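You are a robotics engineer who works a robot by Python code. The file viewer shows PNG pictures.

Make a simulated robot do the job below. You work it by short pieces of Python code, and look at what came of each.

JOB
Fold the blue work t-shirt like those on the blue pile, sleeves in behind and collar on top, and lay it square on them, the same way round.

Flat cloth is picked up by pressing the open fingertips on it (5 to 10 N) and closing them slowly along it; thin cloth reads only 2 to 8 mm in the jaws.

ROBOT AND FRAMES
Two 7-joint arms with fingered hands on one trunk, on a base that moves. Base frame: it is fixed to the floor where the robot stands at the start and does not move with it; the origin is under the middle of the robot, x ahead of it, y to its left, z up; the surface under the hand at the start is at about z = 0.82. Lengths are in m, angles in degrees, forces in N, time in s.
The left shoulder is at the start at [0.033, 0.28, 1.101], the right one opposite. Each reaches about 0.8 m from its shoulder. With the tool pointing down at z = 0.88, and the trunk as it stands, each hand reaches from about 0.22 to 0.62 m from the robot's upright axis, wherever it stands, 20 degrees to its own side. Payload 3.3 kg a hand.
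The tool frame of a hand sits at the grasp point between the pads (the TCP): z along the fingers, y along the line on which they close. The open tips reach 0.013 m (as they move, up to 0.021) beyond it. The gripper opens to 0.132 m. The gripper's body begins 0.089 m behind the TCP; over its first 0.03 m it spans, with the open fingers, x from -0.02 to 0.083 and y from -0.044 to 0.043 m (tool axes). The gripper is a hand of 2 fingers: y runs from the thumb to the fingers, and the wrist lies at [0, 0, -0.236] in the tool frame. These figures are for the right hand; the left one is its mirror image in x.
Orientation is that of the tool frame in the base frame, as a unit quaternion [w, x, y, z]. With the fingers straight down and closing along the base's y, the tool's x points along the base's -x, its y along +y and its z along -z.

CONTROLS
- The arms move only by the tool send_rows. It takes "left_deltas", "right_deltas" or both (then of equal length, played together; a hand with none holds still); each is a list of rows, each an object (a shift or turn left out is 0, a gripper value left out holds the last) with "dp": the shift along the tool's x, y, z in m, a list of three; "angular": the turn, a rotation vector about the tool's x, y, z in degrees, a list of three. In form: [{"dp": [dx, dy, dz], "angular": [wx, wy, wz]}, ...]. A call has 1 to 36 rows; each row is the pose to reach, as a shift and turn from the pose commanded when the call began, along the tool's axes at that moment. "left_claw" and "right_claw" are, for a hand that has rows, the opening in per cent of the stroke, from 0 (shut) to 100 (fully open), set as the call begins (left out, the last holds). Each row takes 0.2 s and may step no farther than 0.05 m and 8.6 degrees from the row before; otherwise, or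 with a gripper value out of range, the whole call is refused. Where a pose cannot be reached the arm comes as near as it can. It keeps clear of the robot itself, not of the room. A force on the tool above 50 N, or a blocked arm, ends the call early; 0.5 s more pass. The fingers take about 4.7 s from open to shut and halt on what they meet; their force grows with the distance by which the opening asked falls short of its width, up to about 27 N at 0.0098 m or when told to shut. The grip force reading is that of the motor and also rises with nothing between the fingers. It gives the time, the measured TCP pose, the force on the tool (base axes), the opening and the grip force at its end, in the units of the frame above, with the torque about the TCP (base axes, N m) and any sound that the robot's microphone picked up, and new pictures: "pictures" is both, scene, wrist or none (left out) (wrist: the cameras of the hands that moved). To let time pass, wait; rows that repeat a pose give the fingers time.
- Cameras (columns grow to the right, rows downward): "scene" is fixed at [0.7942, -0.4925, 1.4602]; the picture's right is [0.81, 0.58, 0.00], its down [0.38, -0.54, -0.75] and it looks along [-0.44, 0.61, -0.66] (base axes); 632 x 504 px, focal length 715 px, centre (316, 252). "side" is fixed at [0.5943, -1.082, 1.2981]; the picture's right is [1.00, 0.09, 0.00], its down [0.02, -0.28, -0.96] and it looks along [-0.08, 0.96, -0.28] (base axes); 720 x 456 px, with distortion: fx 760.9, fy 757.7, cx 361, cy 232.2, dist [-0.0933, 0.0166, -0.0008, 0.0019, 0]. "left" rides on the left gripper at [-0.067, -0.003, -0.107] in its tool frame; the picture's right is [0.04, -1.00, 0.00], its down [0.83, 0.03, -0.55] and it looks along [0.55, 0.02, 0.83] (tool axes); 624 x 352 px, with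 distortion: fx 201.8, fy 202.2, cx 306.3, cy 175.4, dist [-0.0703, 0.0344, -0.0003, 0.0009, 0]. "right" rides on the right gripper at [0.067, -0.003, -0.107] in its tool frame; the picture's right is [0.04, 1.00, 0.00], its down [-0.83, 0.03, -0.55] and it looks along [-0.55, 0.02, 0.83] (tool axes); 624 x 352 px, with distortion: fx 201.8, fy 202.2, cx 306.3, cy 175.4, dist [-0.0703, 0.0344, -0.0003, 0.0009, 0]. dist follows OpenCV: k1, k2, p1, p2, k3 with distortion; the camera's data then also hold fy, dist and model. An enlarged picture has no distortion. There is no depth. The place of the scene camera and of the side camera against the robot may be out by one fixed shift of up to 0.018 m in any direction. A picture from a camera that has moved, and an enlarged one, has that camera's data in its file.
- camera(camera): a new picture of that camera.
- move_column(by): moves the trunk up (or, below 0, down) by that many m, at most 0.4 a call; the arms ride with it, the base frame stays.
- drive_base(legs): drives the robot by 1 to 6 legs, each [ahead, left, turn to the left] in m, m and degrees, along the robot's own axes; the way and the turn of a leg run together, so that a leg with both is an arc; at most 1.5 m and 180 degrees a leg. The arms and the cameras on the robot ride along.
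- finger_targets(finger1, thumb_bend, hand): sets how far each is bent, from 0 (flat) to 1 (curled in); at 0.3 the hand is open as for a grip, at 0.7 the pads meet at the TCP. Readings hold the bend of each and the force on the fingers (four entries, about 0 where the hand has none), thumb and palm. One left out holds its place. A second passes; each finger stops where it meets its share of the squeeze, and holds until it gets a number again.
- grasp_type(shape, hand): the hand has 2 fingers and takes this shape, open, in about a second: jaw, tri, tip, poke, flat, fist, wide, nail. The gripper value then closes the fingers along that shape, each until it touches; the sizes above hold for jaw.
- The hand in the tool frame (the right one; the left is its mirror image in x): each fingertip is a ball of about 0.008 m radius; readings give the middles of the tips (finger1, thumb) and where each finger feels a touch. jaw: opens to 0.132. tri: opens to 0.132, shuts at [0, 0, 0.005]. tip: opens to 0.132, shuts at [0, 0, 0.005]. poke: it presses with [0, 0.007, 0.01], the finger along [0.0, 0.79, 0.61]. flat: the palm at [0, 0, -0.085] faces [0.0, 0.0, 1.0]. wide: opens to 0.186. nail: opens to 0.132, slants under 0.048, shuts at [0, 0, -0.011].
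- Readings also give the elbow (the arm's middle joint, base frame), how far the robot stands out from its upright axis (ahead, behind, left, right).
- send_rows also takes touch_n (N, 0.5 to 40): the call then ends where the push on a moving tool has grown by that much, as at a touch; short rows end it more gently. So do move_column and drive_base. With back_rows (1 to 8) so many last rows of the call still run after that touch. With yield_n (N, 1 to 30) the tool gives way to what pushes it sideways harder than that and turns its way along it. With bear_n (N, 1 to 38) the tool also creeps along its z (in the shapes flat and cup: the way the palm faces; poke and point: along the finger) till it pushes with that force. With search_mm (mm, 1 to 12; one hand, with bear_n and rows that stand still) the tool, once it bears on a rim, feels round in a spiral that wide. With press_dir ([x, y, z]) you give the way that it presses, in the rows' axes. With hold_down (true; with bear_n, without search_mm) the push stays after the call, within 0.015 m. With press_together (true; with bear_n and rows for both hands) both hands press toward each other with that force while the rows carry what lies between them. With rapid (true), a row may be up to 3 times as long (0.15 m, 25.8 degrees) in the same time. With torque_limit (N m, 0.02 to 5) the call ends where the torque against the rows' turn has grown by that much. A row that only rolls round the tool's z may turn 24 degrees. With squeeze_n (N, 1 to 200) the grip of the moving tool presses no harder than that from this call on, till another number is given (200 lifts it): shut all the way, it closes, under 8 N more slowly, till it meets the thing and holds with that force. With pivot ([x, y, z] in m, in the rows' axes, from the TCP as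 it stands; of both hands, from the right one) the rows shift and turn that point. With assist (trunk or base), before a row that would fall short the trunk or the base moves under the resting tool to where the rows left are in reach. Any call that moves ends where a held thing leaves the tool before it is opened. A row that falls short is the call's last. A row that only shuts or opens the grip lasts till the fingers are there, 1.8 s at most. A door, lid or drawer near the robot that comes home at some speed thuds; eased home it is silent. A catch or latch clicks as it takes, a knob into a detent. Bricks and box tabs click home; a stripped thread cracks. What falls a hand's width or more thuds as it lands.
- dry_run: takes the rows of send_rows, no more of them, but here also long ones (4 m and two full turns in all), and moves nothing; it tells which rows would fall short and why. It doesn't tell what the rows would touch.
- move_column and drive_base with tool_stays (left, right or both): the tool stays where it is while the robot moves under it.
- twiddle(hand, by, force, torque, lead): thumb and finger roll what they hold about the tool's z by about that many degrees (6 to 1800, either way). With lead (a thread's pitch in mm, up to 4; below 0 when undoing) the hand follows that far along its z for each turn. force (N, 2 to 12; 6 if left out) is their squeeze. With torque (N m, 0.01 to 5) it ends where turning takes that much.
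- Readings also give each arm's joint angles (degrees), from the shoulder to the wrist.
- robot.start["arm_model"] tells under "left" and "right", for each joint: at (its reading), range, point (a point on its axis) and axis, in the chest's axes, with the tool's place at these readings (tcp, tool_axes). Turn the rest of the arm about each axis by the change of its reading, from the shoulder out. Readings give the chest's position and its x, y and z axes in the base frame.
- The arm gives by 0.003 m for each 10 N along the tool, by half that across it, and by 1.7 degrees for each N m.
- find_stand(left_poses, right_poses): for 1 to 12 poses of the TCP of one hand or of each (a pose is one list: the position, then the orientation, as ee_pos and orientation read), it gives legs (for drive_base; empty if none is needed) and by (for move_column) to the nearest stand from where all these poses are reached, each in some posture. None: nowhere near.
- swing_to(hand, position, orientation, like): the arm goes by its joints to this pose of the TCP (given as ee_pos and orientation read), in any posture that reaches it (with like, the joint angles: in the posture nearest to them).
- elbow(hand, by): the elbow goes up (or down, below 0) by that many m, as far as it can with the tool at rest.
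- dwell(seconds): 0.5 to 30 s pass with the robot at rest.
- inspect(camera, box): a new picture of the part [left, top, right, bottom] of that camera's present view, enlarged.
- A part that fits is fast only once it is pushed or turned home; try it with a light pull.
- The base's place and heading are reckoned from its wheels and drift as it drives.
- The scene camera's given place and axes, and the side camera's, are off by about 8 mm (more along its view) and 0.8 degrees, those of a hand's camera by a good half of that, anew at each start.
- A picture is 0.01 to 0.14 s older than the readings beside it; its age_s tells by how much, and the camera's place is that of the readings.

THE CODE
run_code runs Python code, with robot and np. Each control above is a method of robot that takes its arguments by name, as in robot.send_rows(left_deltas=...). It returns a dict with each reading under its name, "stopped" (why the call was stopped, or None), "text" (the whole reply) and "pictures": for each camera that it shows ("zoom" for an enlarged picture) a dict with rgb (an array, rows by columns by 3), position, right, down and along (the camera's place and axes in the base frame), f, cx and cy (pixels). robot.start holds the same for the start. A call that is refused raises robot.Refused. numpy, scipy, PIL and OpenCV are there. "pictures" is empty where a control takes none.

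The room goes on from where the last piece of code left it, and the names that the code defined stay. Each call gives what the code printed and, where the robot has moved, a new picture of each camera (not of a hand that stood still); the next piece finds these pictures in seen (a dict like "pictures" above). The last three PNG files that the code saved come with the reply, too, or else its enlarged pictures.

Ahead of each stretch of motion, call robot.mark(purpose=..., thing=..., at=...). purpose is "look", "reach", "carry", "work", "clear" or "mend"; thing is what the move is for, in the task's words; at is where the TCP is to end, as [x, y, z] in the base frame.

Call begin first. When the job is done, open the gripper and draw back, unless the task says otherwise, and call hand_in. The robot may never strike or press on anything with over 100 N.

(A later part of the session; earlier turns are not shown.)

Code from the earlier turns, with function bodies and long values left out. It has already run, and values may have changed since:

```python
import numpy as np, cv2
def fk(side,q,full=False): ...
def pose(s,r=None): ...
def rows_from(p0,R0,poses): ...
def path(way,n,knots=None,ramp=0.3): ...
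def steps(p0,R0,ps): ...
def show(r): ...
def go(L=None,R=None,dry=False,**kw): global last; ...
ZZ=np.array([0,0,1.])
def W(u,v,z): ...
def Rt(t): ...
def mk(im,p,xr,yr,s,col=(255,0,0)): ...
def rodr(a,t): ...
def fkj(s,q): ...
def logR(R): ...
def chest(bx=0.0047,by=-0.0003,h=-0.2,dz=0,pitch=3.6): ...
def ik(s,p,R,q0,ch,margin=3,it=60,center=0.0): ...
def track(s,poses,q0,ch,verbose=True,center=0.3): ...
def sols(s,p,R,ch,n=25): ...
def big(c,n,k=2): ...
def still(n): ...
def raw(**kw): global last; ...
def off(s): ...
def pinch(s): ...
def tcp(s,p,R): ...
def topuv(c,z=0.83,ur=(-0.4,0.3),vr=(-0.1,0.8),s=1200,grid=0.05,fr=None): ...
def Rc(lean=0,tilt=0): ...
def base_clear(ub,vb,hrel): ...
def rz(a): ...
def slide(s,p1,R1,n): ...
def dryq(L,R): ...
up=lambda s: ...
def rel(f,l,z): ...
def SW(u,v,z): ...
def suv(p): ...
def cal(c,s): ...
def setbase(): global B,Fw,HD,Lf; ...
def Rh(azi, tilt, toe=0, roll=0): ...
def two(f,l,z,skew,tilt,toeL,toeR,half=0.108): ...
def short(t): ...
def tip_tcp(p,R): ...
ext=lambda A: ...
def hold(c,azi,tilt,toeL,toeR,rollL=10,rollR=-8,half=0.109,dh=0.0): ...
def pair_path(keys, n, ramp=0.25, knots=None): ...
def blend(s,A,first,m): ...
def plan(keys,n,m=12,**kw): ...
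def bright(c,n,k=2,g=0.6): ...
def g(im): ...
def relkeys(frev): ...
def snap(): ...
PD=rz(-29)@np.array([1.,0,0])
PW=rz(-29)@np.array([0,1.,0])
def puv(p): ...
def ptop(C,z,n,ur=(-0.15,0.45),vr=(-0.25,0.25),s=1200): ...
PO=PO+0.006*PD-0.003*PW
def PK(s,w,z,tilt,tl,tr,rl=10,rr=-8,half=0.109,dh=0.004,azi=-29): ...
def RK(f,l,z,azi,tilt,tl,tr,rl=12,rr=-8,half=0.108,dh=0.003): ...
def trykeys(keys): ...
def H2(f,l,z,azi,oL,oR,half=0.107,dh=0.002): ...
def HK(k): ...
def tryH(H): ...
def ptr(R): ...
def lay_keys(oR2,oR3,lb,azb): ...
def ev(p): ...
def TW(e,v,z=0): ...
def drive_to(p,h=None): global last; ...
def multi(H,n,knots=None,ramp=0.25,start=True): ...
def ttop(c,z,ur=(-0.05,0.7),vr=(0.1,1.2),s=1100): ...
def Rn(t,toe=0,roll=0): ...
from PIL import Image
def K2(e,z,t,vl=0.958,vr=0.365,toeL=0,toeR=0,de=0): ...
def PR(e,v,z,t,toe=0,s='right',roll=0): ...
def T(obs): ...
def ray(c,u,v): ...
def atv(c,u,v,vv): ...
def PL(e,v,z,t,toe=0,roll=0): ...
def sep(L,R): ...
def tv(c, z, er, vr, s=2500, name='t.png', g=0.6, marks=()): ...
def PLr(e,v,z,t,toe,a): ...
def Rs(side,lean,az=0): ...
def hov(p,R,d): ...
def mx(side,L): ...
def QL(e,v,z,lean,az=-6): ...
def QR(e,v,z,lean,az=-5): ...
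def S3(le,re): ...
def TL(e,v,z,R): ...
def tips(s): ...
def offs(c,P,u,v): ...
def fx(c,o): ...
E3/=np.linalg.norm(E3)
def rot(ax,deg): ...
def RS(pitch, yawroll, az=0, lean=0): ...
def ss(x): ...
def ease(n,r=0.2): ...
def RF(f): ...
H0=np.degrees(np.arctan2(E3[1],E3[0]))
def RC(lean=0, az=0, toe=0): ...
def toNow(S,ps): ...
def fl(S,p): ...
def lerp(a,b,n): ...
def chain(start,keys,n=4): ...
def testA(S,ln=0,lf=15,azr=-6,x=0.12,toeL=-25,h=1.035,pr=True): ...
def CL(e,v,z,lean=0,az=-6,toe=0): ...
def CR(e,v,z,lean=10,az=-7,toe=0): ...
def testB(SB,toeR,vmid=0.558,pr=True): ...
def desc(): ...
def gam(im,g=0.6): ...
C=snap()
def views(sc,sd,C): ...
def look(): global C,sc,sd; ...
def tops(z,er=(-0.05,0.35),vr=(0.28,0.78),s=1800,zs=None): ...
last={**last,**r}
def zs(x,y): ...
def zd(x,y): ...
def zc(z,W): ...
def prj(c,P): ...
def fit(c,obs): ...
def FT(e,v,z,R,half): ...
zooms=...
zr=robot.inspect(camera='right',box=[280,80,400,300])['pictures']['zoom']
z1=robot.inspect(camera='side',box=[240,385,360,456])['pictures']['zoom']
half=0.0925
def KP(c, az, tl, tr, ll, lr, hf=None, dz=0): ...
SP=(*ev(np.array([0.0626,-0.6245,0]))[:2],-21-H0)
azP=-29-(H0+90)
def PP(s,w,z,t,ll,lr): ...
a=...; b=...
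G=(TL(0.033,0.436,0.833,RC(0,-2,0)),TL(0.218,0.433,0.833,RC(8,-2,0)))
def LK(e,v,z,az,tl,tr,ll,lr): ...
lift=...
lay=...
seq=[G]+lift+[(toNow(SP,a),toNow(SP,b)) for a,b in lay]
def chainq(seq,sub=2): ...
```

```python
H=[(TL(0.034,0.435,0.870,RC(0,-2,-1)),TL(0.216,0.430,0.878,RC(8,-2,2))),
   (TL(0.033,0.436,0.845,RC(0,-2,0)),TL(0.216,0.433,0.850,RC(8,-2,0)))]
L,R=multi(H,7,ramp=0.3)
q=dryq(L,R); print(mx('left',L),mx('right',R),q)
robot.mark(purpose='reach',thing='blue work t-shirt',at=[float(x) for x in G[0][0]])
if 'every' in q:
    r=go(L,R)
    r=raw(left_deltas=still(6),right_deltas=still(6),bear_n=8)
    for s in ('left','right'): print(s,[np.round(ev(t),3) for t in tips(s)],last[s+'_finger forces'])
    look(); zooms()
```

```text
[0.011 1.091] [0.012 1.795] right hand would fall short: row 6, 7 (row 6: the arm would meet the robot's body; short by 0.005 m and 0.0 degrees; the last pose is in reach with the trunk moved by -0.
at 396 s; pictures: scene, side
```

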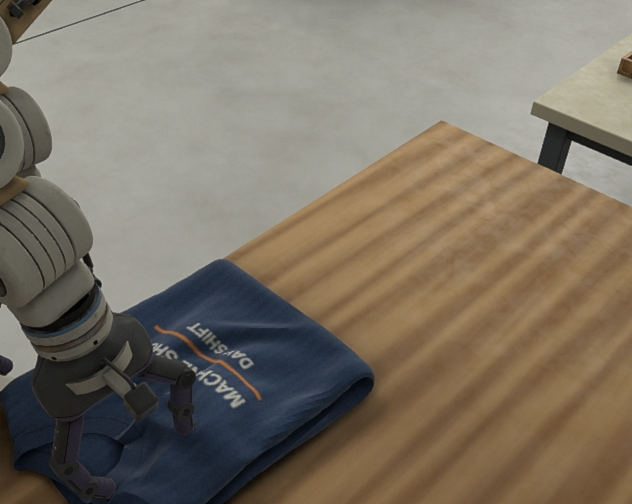

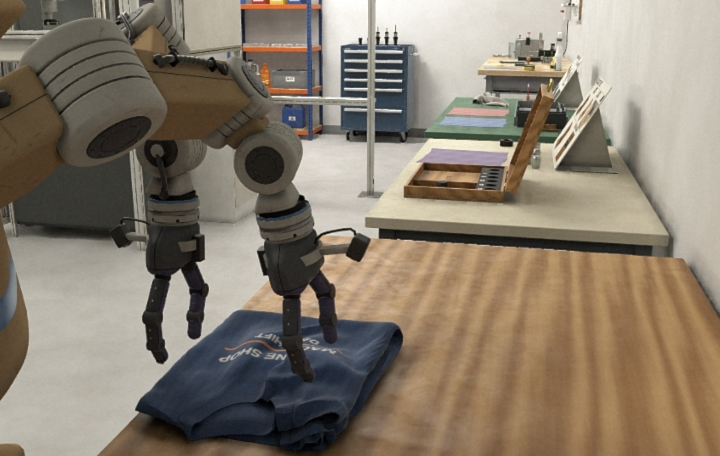

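```python
H=[(TL(0.034,0.435,0.870,RC(0,-2,-1)),TL(0.215,0.428,0.878,RC(11,-2,3))),
   (TL(0.033,0.436,0.845,RC(0,-2,0)),TL(0.215,0.432,0.850,RC(12,-2,1)))]
L,R=multi(H,7,ramp=0.3)
q=dryq(L+[TL(0.033,0.436,0.830,RC(0,-2,0))],R+[TL(0.219,0.432,0.832,RC(12,-2,1))]); print(mx('left',L),mx('right',R),q)
robot.mark(purpose='reach',thing='blue work t-shirt',at=[float(x) for x in G[0][0]])
if 'every' in q:
    r=go(L,R)
    r=raw(left_deltas=still(6),right_deltas=still(6),bear_n=8)
    for s in ('left','right'): print(s,[np.round(ev(t),3) for t in tips(s)],last[s+'_finger forces'])
    look(); zooms()
```

```text
[0.011 1.1  ] [0.012 1.405] every row is in reach
t 398.2 stopped None
left [0.3044, -0.2627, 0.8493] z [-0. -0. -1.] F [0.1, 0.1, 0.2] w 0.0658 g 0.0 tips [[0.0001, 0.0397, 0.0068], [-0.0002, -0.0422, 0.0059]] q [120.8, -7.0, -107.5, 101.1, -64.2, 22.7, 86.1]
right [0.4828, -0.2924, 0.8559] z [ 0.21 -0.02 -0.98] F [0.1, 0.4, 0.4] w 0.0651 g 0.0 tips [[0.0003, 0.0404, 0.0046], [-0.0004, -0.0414, 0.0052]] q [117.4, -13.8, -121.4, 65.2, -66.9, 24.1, -77.8]
base [-0.0021, -0.3514, 12.7] chest [0.0162, -0.3481, 1.0987] [0.9742, 0.2163, -0.0649]
t 399.9 stopped None
left [0.3044, -0.2628, 0.8414] z [-0. -0. -1.] F [0.2, 0.4, 5.3] w 0.0653 g 0.1 tips [[-0.0007, 0.0413, 0.0052], [-0.0001, -0.0407, 0.0054]] q [119.6, -7.2, -108.1, 101.1, -63.8, 21.4, 86.2]
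right [0.4845, -0.2921, 0.8458] z [ 0.21 -0.02 -0.98] F [-0.3, 0.7, 2.8] w 0.0672 g 0.0 tips [[0.0001, 0.0423, 0.0056], [0.0003, -0.0414, 0.0055]] q [116.0, -14.0, -122.1, 64.6, -66.1, 23.3, -77.9]
base [-0.0021, -0.3514, 12.7] chest [0.0156, -0.3481, 1.0988] [0.9742, 0.2163, -0.0645]
left [array([0.031, 0.395, 0.836]), array([0.035, 0.477, 0.836])] [0.1, 0.0, 0.1, 0.1, 0.1, 0.1]
right [array([0.216, 0.39 , 0.84 ]), array([0.218, 0.474, 0.841])] [0.0, 0.0, 0.0, 0.0, 0.0, 0.0]
at 400 s; pictures: scene, right, left, side, a.png, b.png, c.png
```

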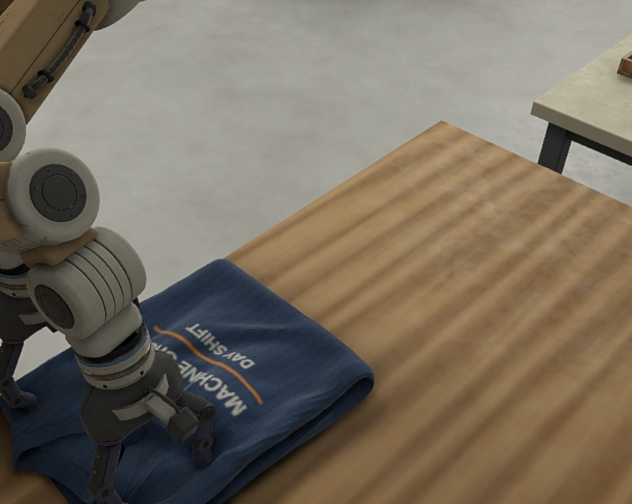

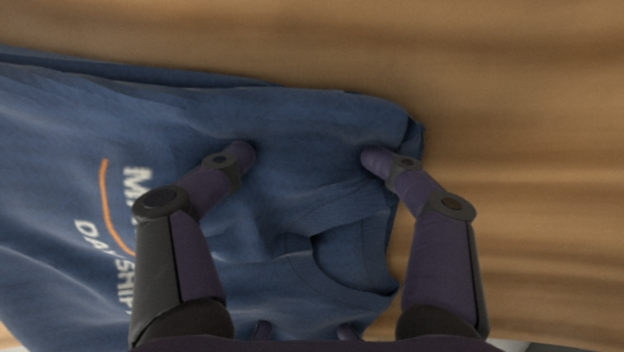

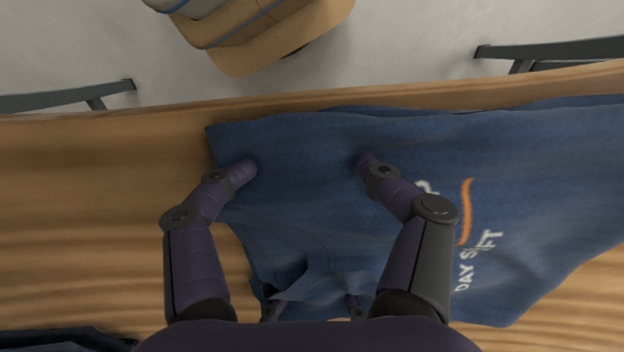

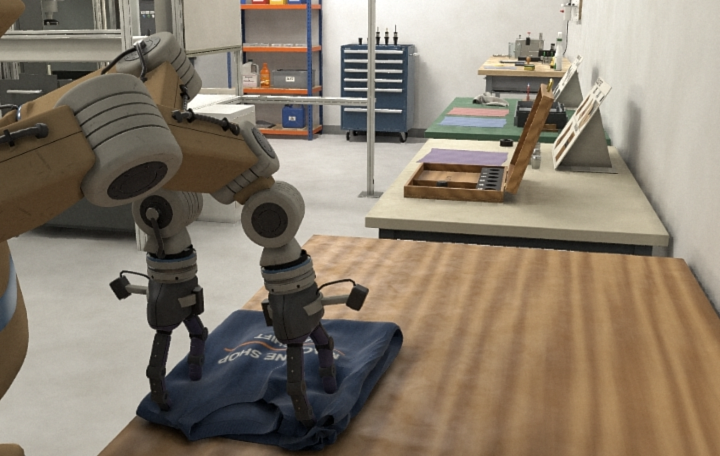

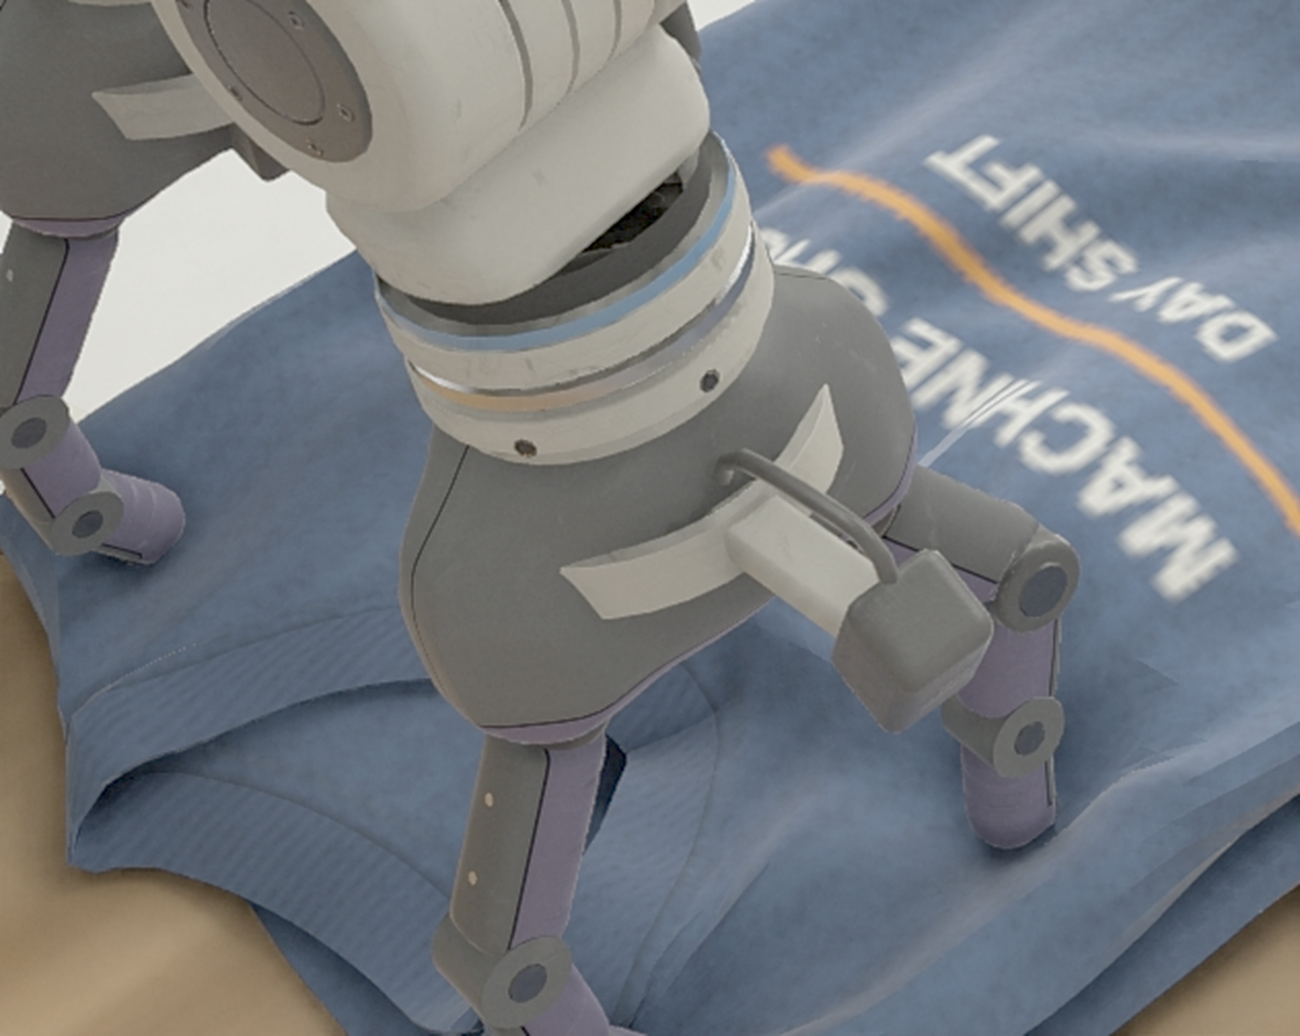

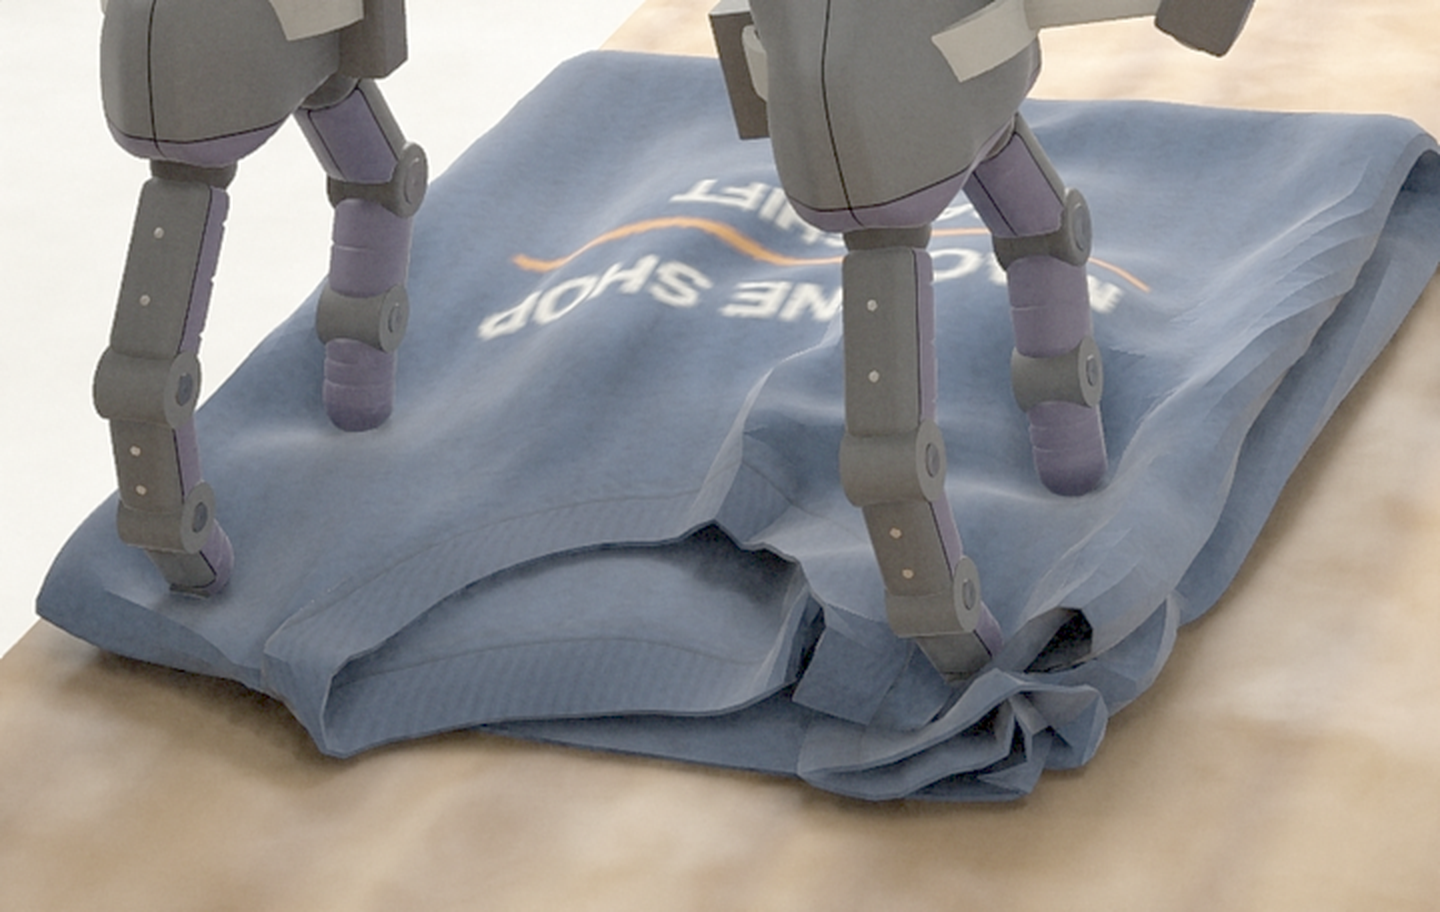

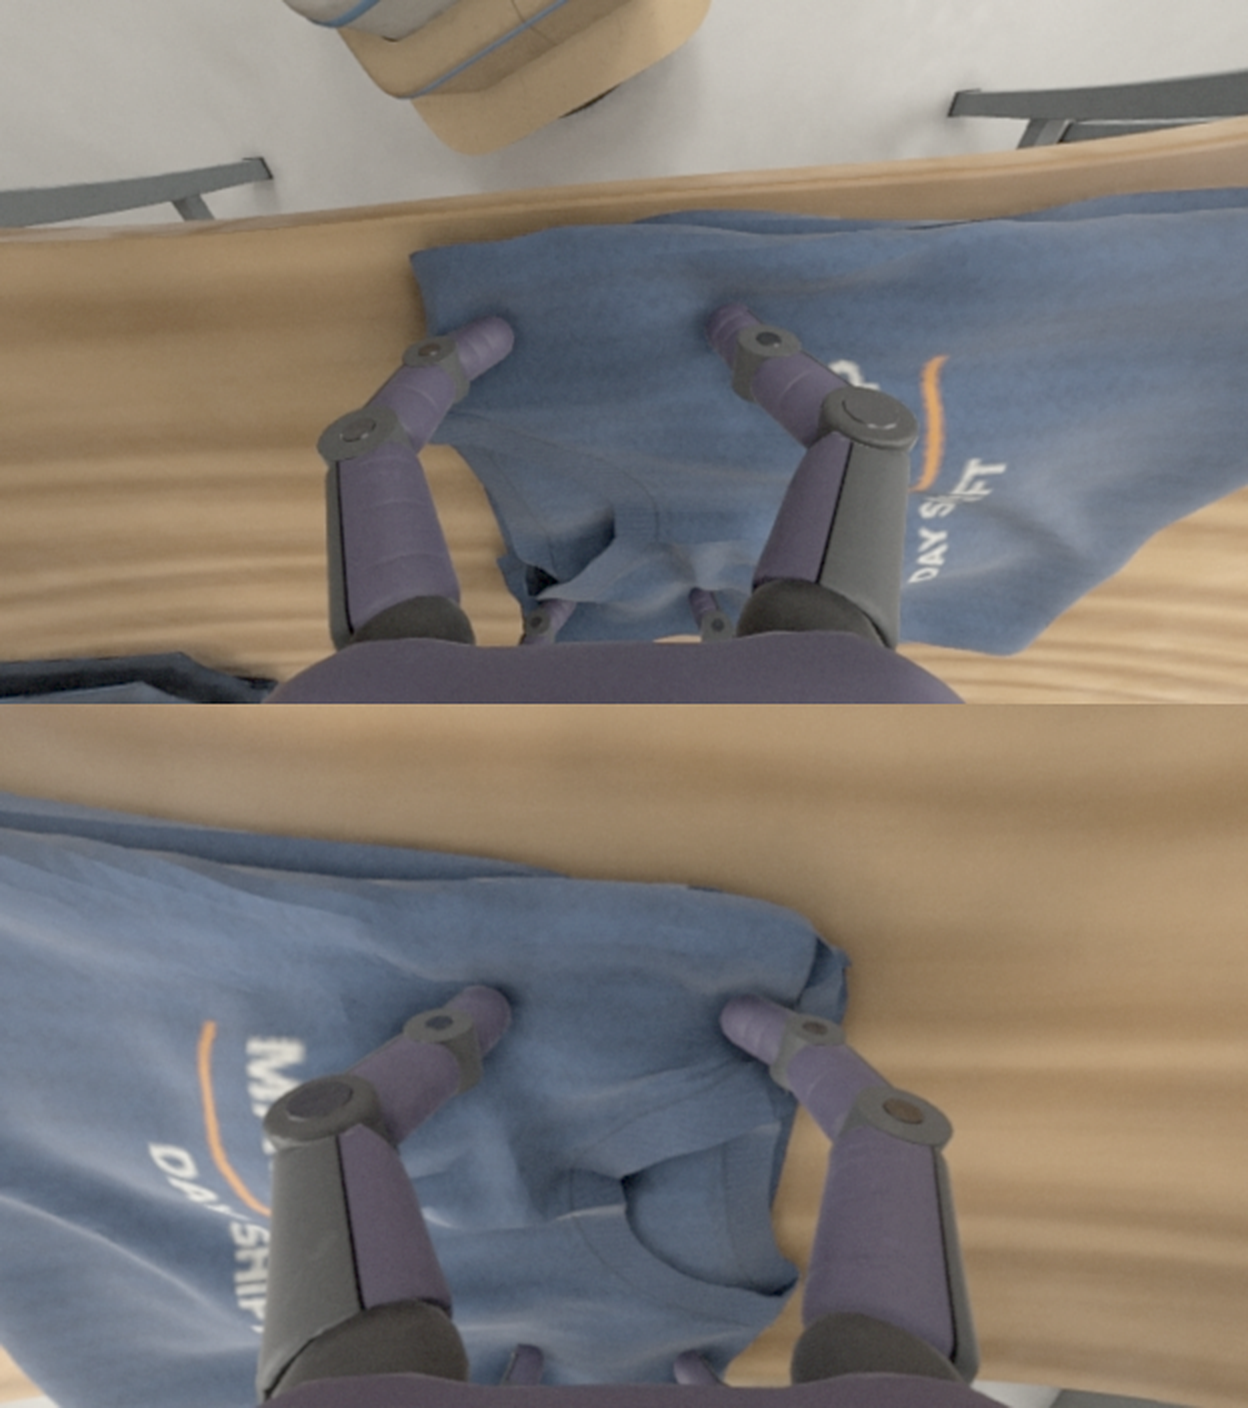

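```python
robot.mark(purpose='reach',thing='blue work t-shirt',at=[float(x) for x in pose('left')[0]])
r=raw(left_deltas=still(4),right_deltas=still(4),bear_n=8)
for s in ('left','right'): print(s,[np.round(ev(t),3) for t in tips(s)],last.get(s+'_mean force'))
r=raw(left_deltas=still(11),right_deltas=still(11),bear_n=8,left_claw=0,right_claw=0)
for s in ('left','right'): print(s,[np.round(ev(t),3) for t in tips(s)],last[s+'_finger forces'])
look(); zooms()
```

```text
t 401.2 stopped None
left [0.3044, -0.2629, 0.8409] z [-0.   -0.01 -1.  ] F [0.1, 0.5, 6.5] w 0.066 g 0.0 tips [[-0.0007, 0.0413, 0.0052], [0.0004, -0.0428, 0.0061]] q [119.5, -7.2, -108.2, 101.0, -63.7, 21.3, 86.1]
right [0.4853, -0.2921, 0.8435] z [ 0.21 -0.02 -0.98] F [-0.7, 0.3, 5.4] w 0.066 g 0.0 tips [[-0.0003, 0.0413, 0.0051], [-0.0006, -0.0412, 0.0037]] q [115.7, -14.1, -122.3, 64.2, -65.8, 23.2, -78.1]
base [-0.0021, -0.3514, 12.7] chest [0.0151, -0.3482, 1.0988] [0.9742, 0.2163, -0.0641]
left [array([0.031, 0.395, 0.836]), array([0.035, 0.479, 0.834])] [-0.1, 0.59, 6.88]
right [array([0.216, 0.392, 0.838]), array([0.218, 0.474, 0.84 ])] [-0.63, 0.52, 3.83]
t 406.5 stopped None
left [0.3042, -0.2623, 0.8406] z [-0.   -0.01 -1.  ] F [0.8, 1.9, 6.5] w 0.0159 g 27.5 tips [[0.0, 0.0227, 0.0025], [0.0005, 0.0, 0.0006]] q [119.4, -7.1, -108.1, 101.1, -63.8, 21.0, 86.1]
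right [0.4861, -0.2907, 0.8419] z [ 0.21 -0.02 -0.98] F [-1.2, 2.6, 8.9] w 0.0219 g 27.2 tips [[-0.0007, 0.0124, 0.0017], [0.0003, -0.0113, 0.0014]] q [115.3, -14.1, -122.5, 63.9, -65.6, 23.1, -78.2]
base [-0.0021, -0.3514, 12.7] chest [0.0148, -0.3477, 1.0989] [0.9742, 0.2163, -0.0639]
left [array([0.032, 0.414, 0.838]), array([0.034, 0.437, 0.84 ])] [0.1, 0.1, 0.0, 0.0, 0.1, 0.1]
right [array([0.216, 0.422, 0.84 ]), array([0.218, 0.446, 0.841])] [0.0, 0.1, 0.0, 0.1, 0.0, 0.0]
at 406 s; pictures: scene, right, left, side, a.png, b.png, c.png
```

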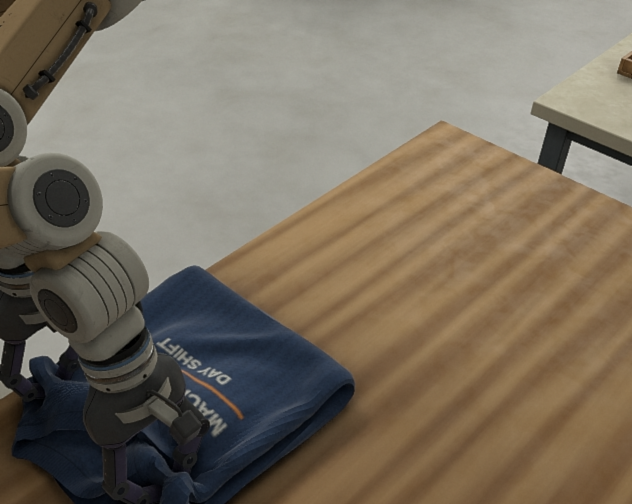

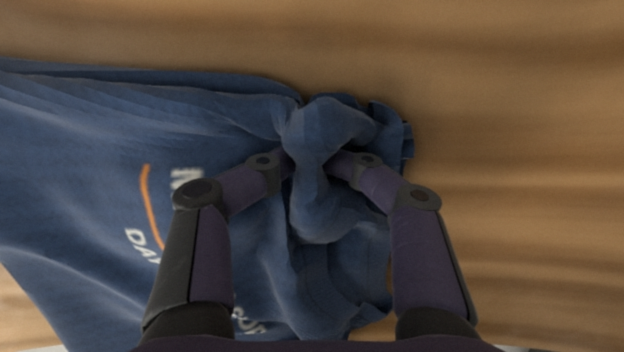

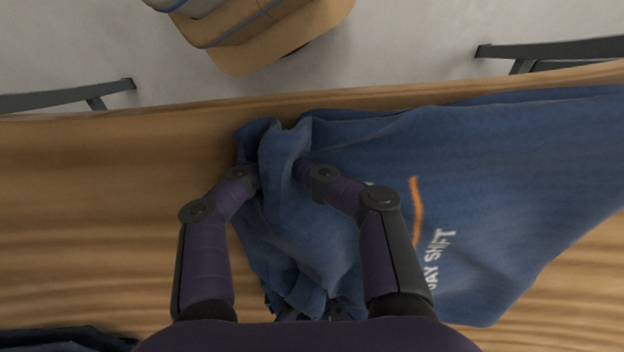

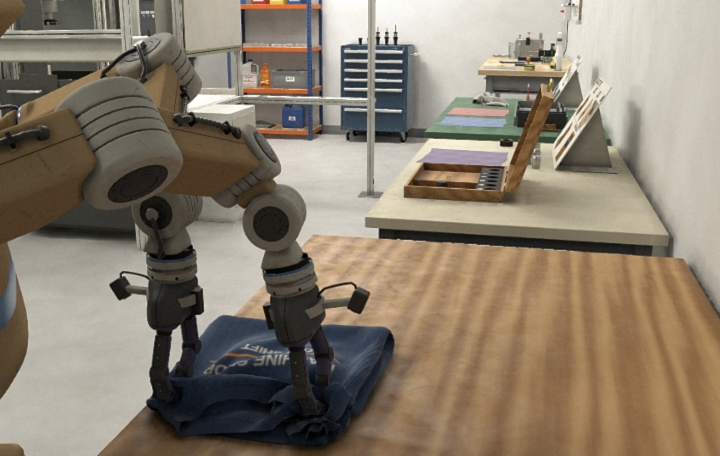

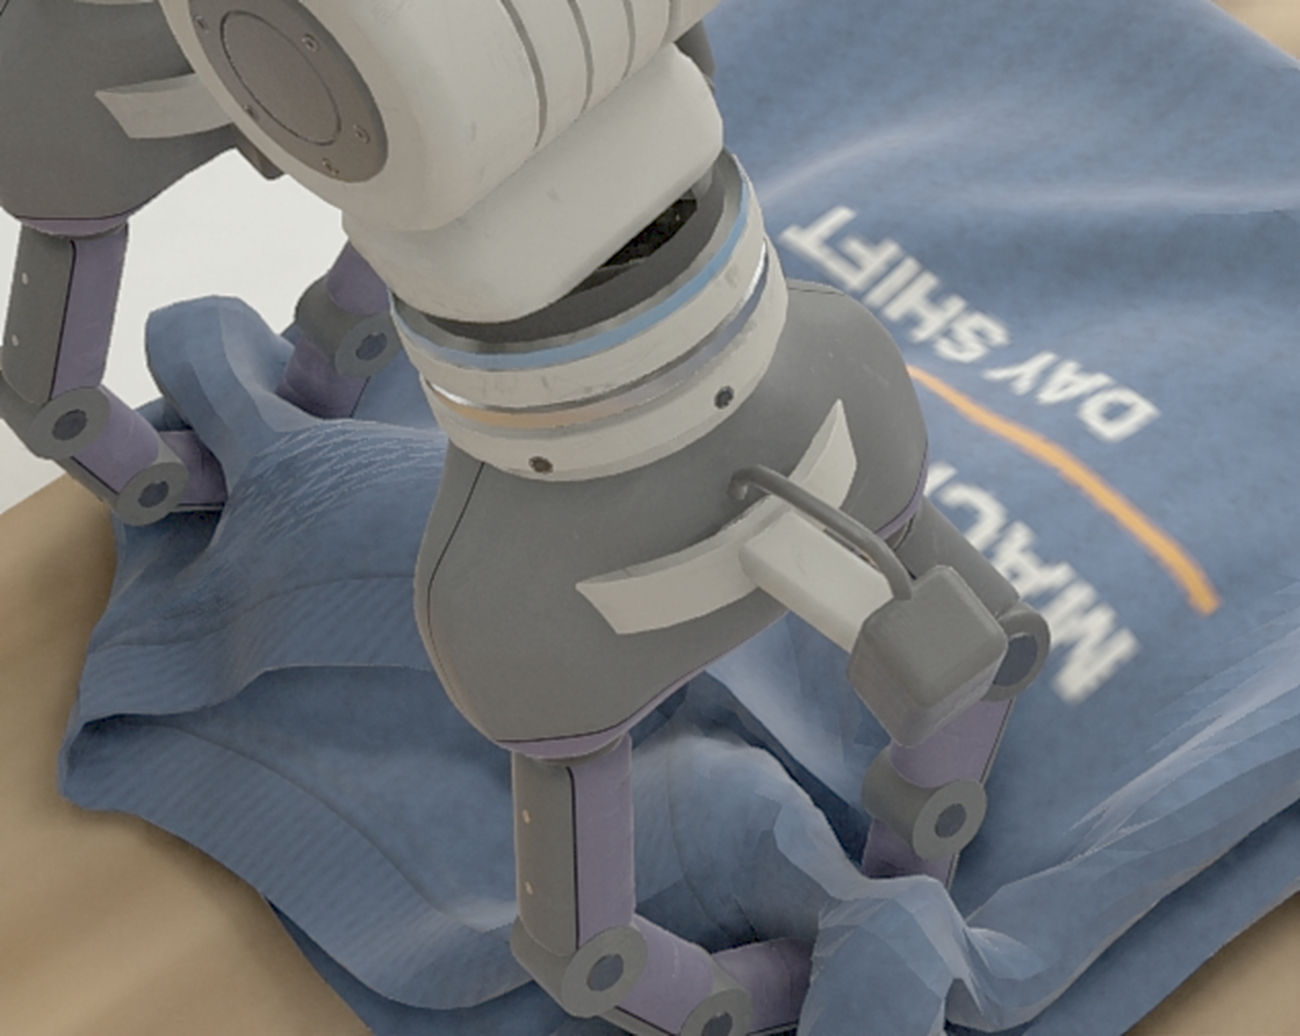

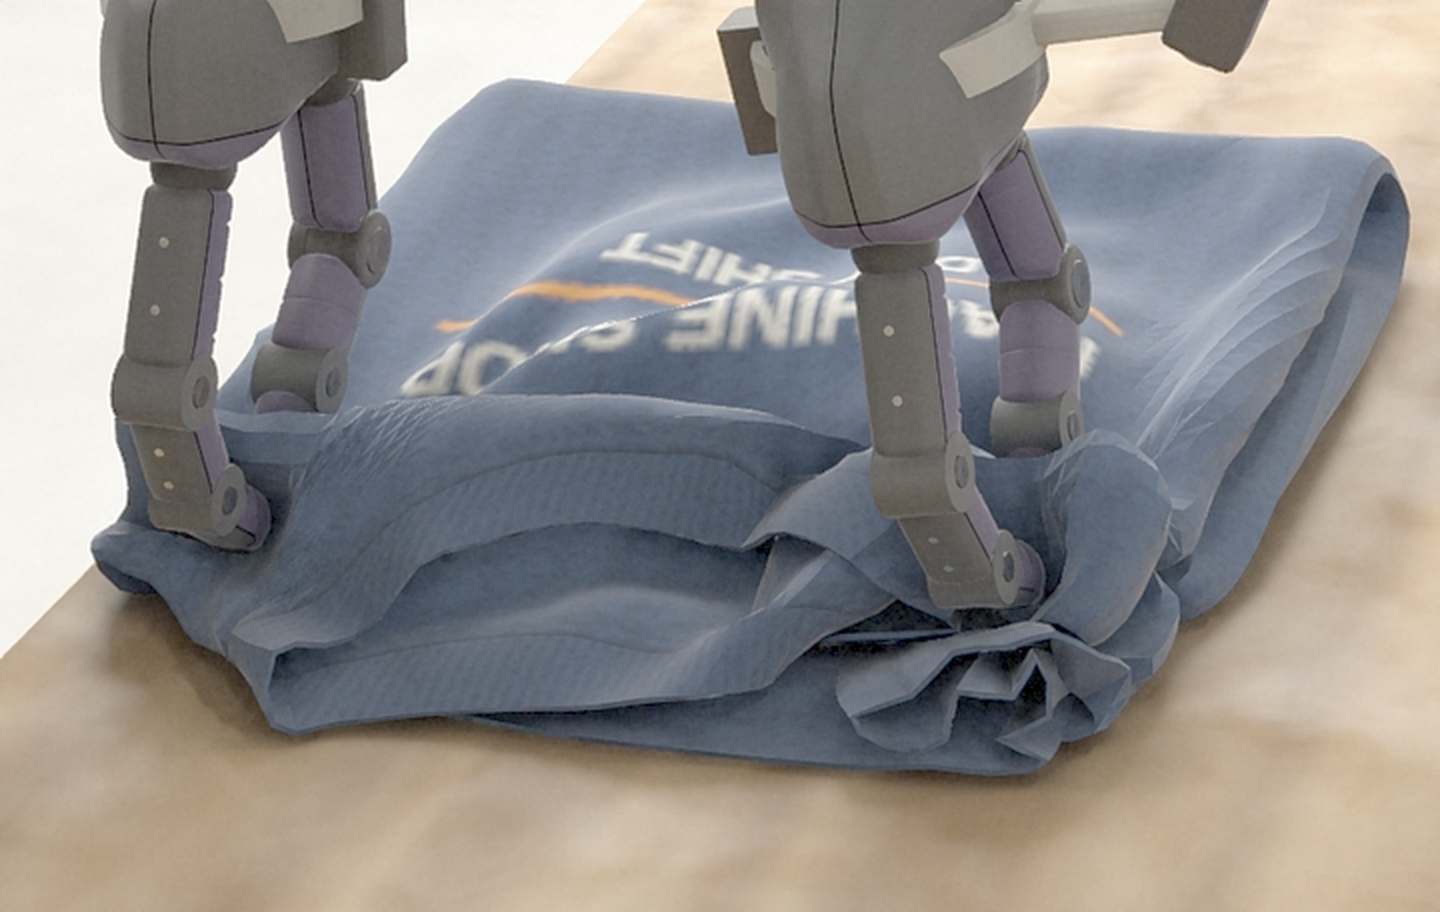

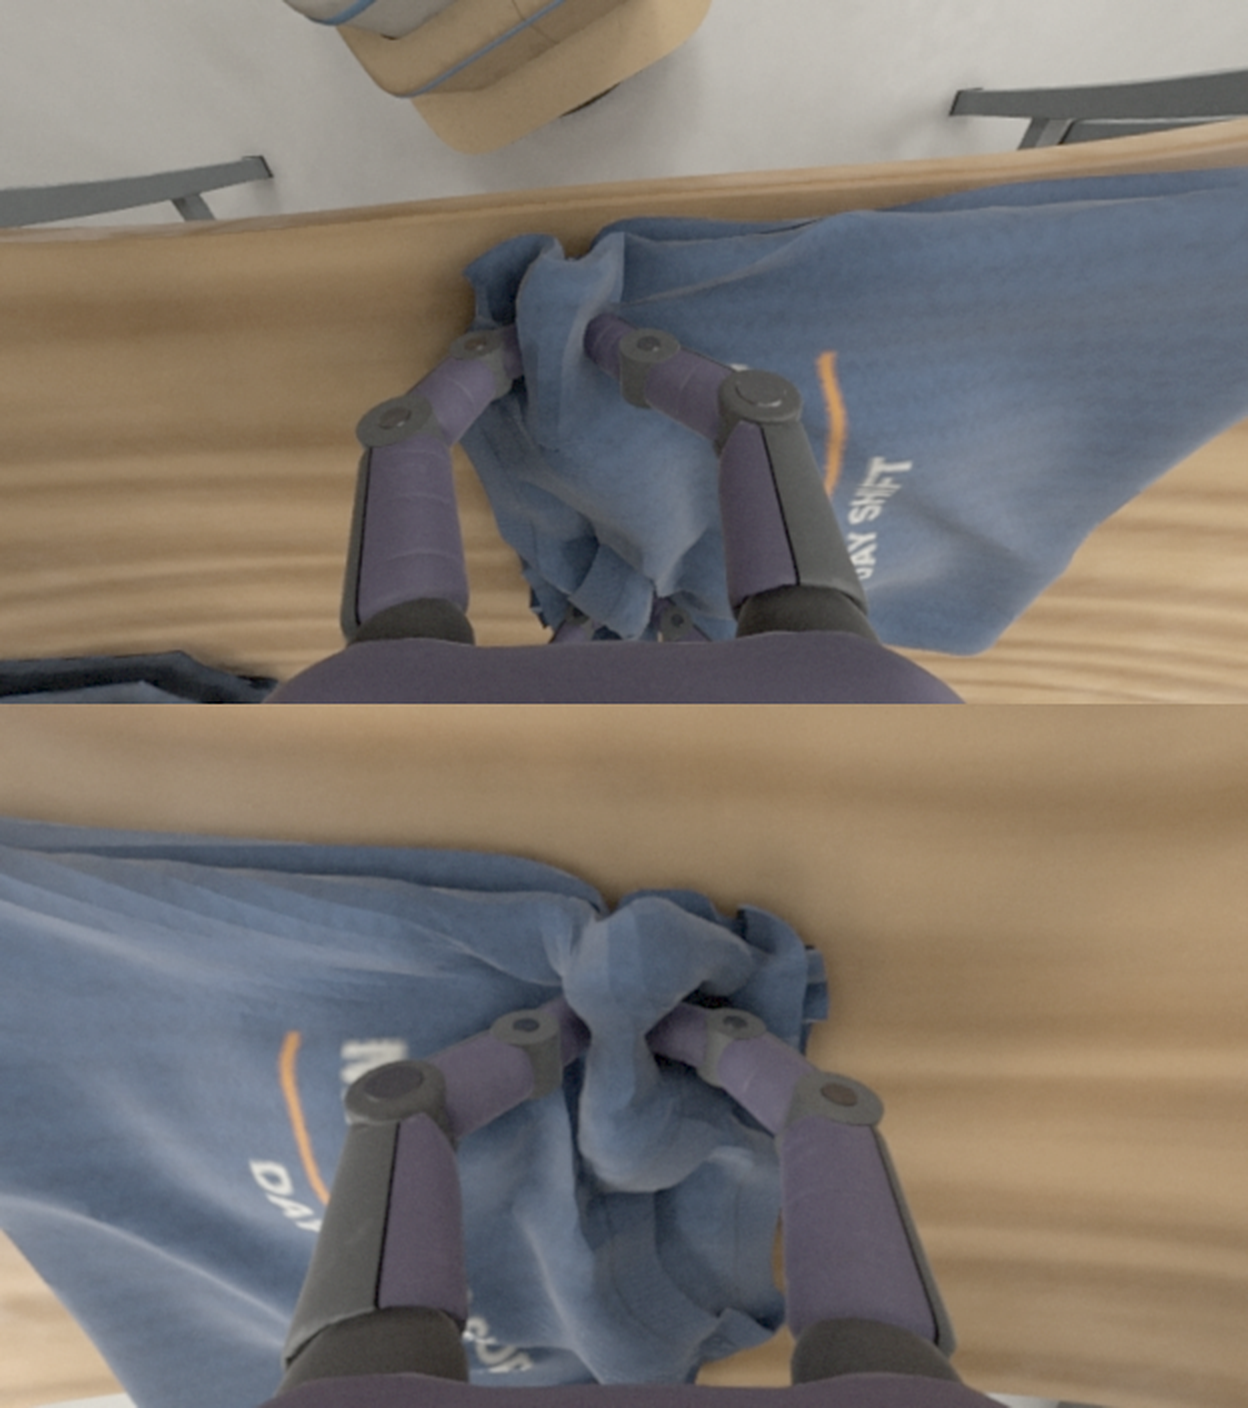

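```python
print(ev(pinch('left')),ev(pinch('right')))
half=0.093
def KH(c,az,tl,tr,ll,lr,hf=None,dz=0):
    hf=hf or half
    u=rz(az)@E3
    return (tcp('left',c-hf*u+dz*ZZ,RC(ll,az,tl)),tcp('right',c+hf*u-dz*ZZ,RC(lr,az,tr)))
def LH(e,v,z,az,tl,tr,ll,lr): return KH(TW(e,v,z),az,tl,tr,ll,lr)
H=[LH(0.126,0.432,0.875,1,0,6,0,12),LH(0.130,0.442,0.94,0,0,12,0,11)]
L,R=multi(H,9,ramp=0.3)
q=dryq(L,R); print(mx('left',L),mx('right',R),q)
robot.mark(purpose='carry',thing='blue work t-shirt',at=[float(x) for x in H[-1][0][0]])
if 'every' in q:
    r=go(L,R)
    look(); zooms(bs=(0,250,380,504),bd=(110,270,420,456))
```

```text
[0.0327 0.4253 0.8391] [0.2171 0.4337 0.8403]
[0.014 1.276] [0.014 2.109] every row is in reach
t 408.7 stopped None
left [0.3106, -0.2478, 0.9384] z [-0.01  0.01 -1.  ] F [0.2, 0.2, -0.7] w 0.0131 g 26.9 tips [[-0.0003, 0.0217, 0.0043], [0.0008, 0.0011, 0.0025]] q [131.1, -3.1, -101.2, 97.4, -71.6, 35.6, 82.3]
right [0.493, -0.2856, 0.9385] z [ 0.22  0.17 -0.96] F [-0.2, 0.6, -1.0] w 0.0186 g 27.1 tips [[0.0, 0.011, 0.0003], [-0.0003, -0.0132, 0.0028]] q [125.4, -2.5, -113.1, 72.8, -65.0, 24.9, -78.7]
base [-0.0021, -0.3514, 12.7] chest [0.0161, -0.3481, 1.0987] [0.9742, 0.2163, -0.065]
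at 409 s; pictures: scene, right, left, side, a.png, b.png, c.png
```

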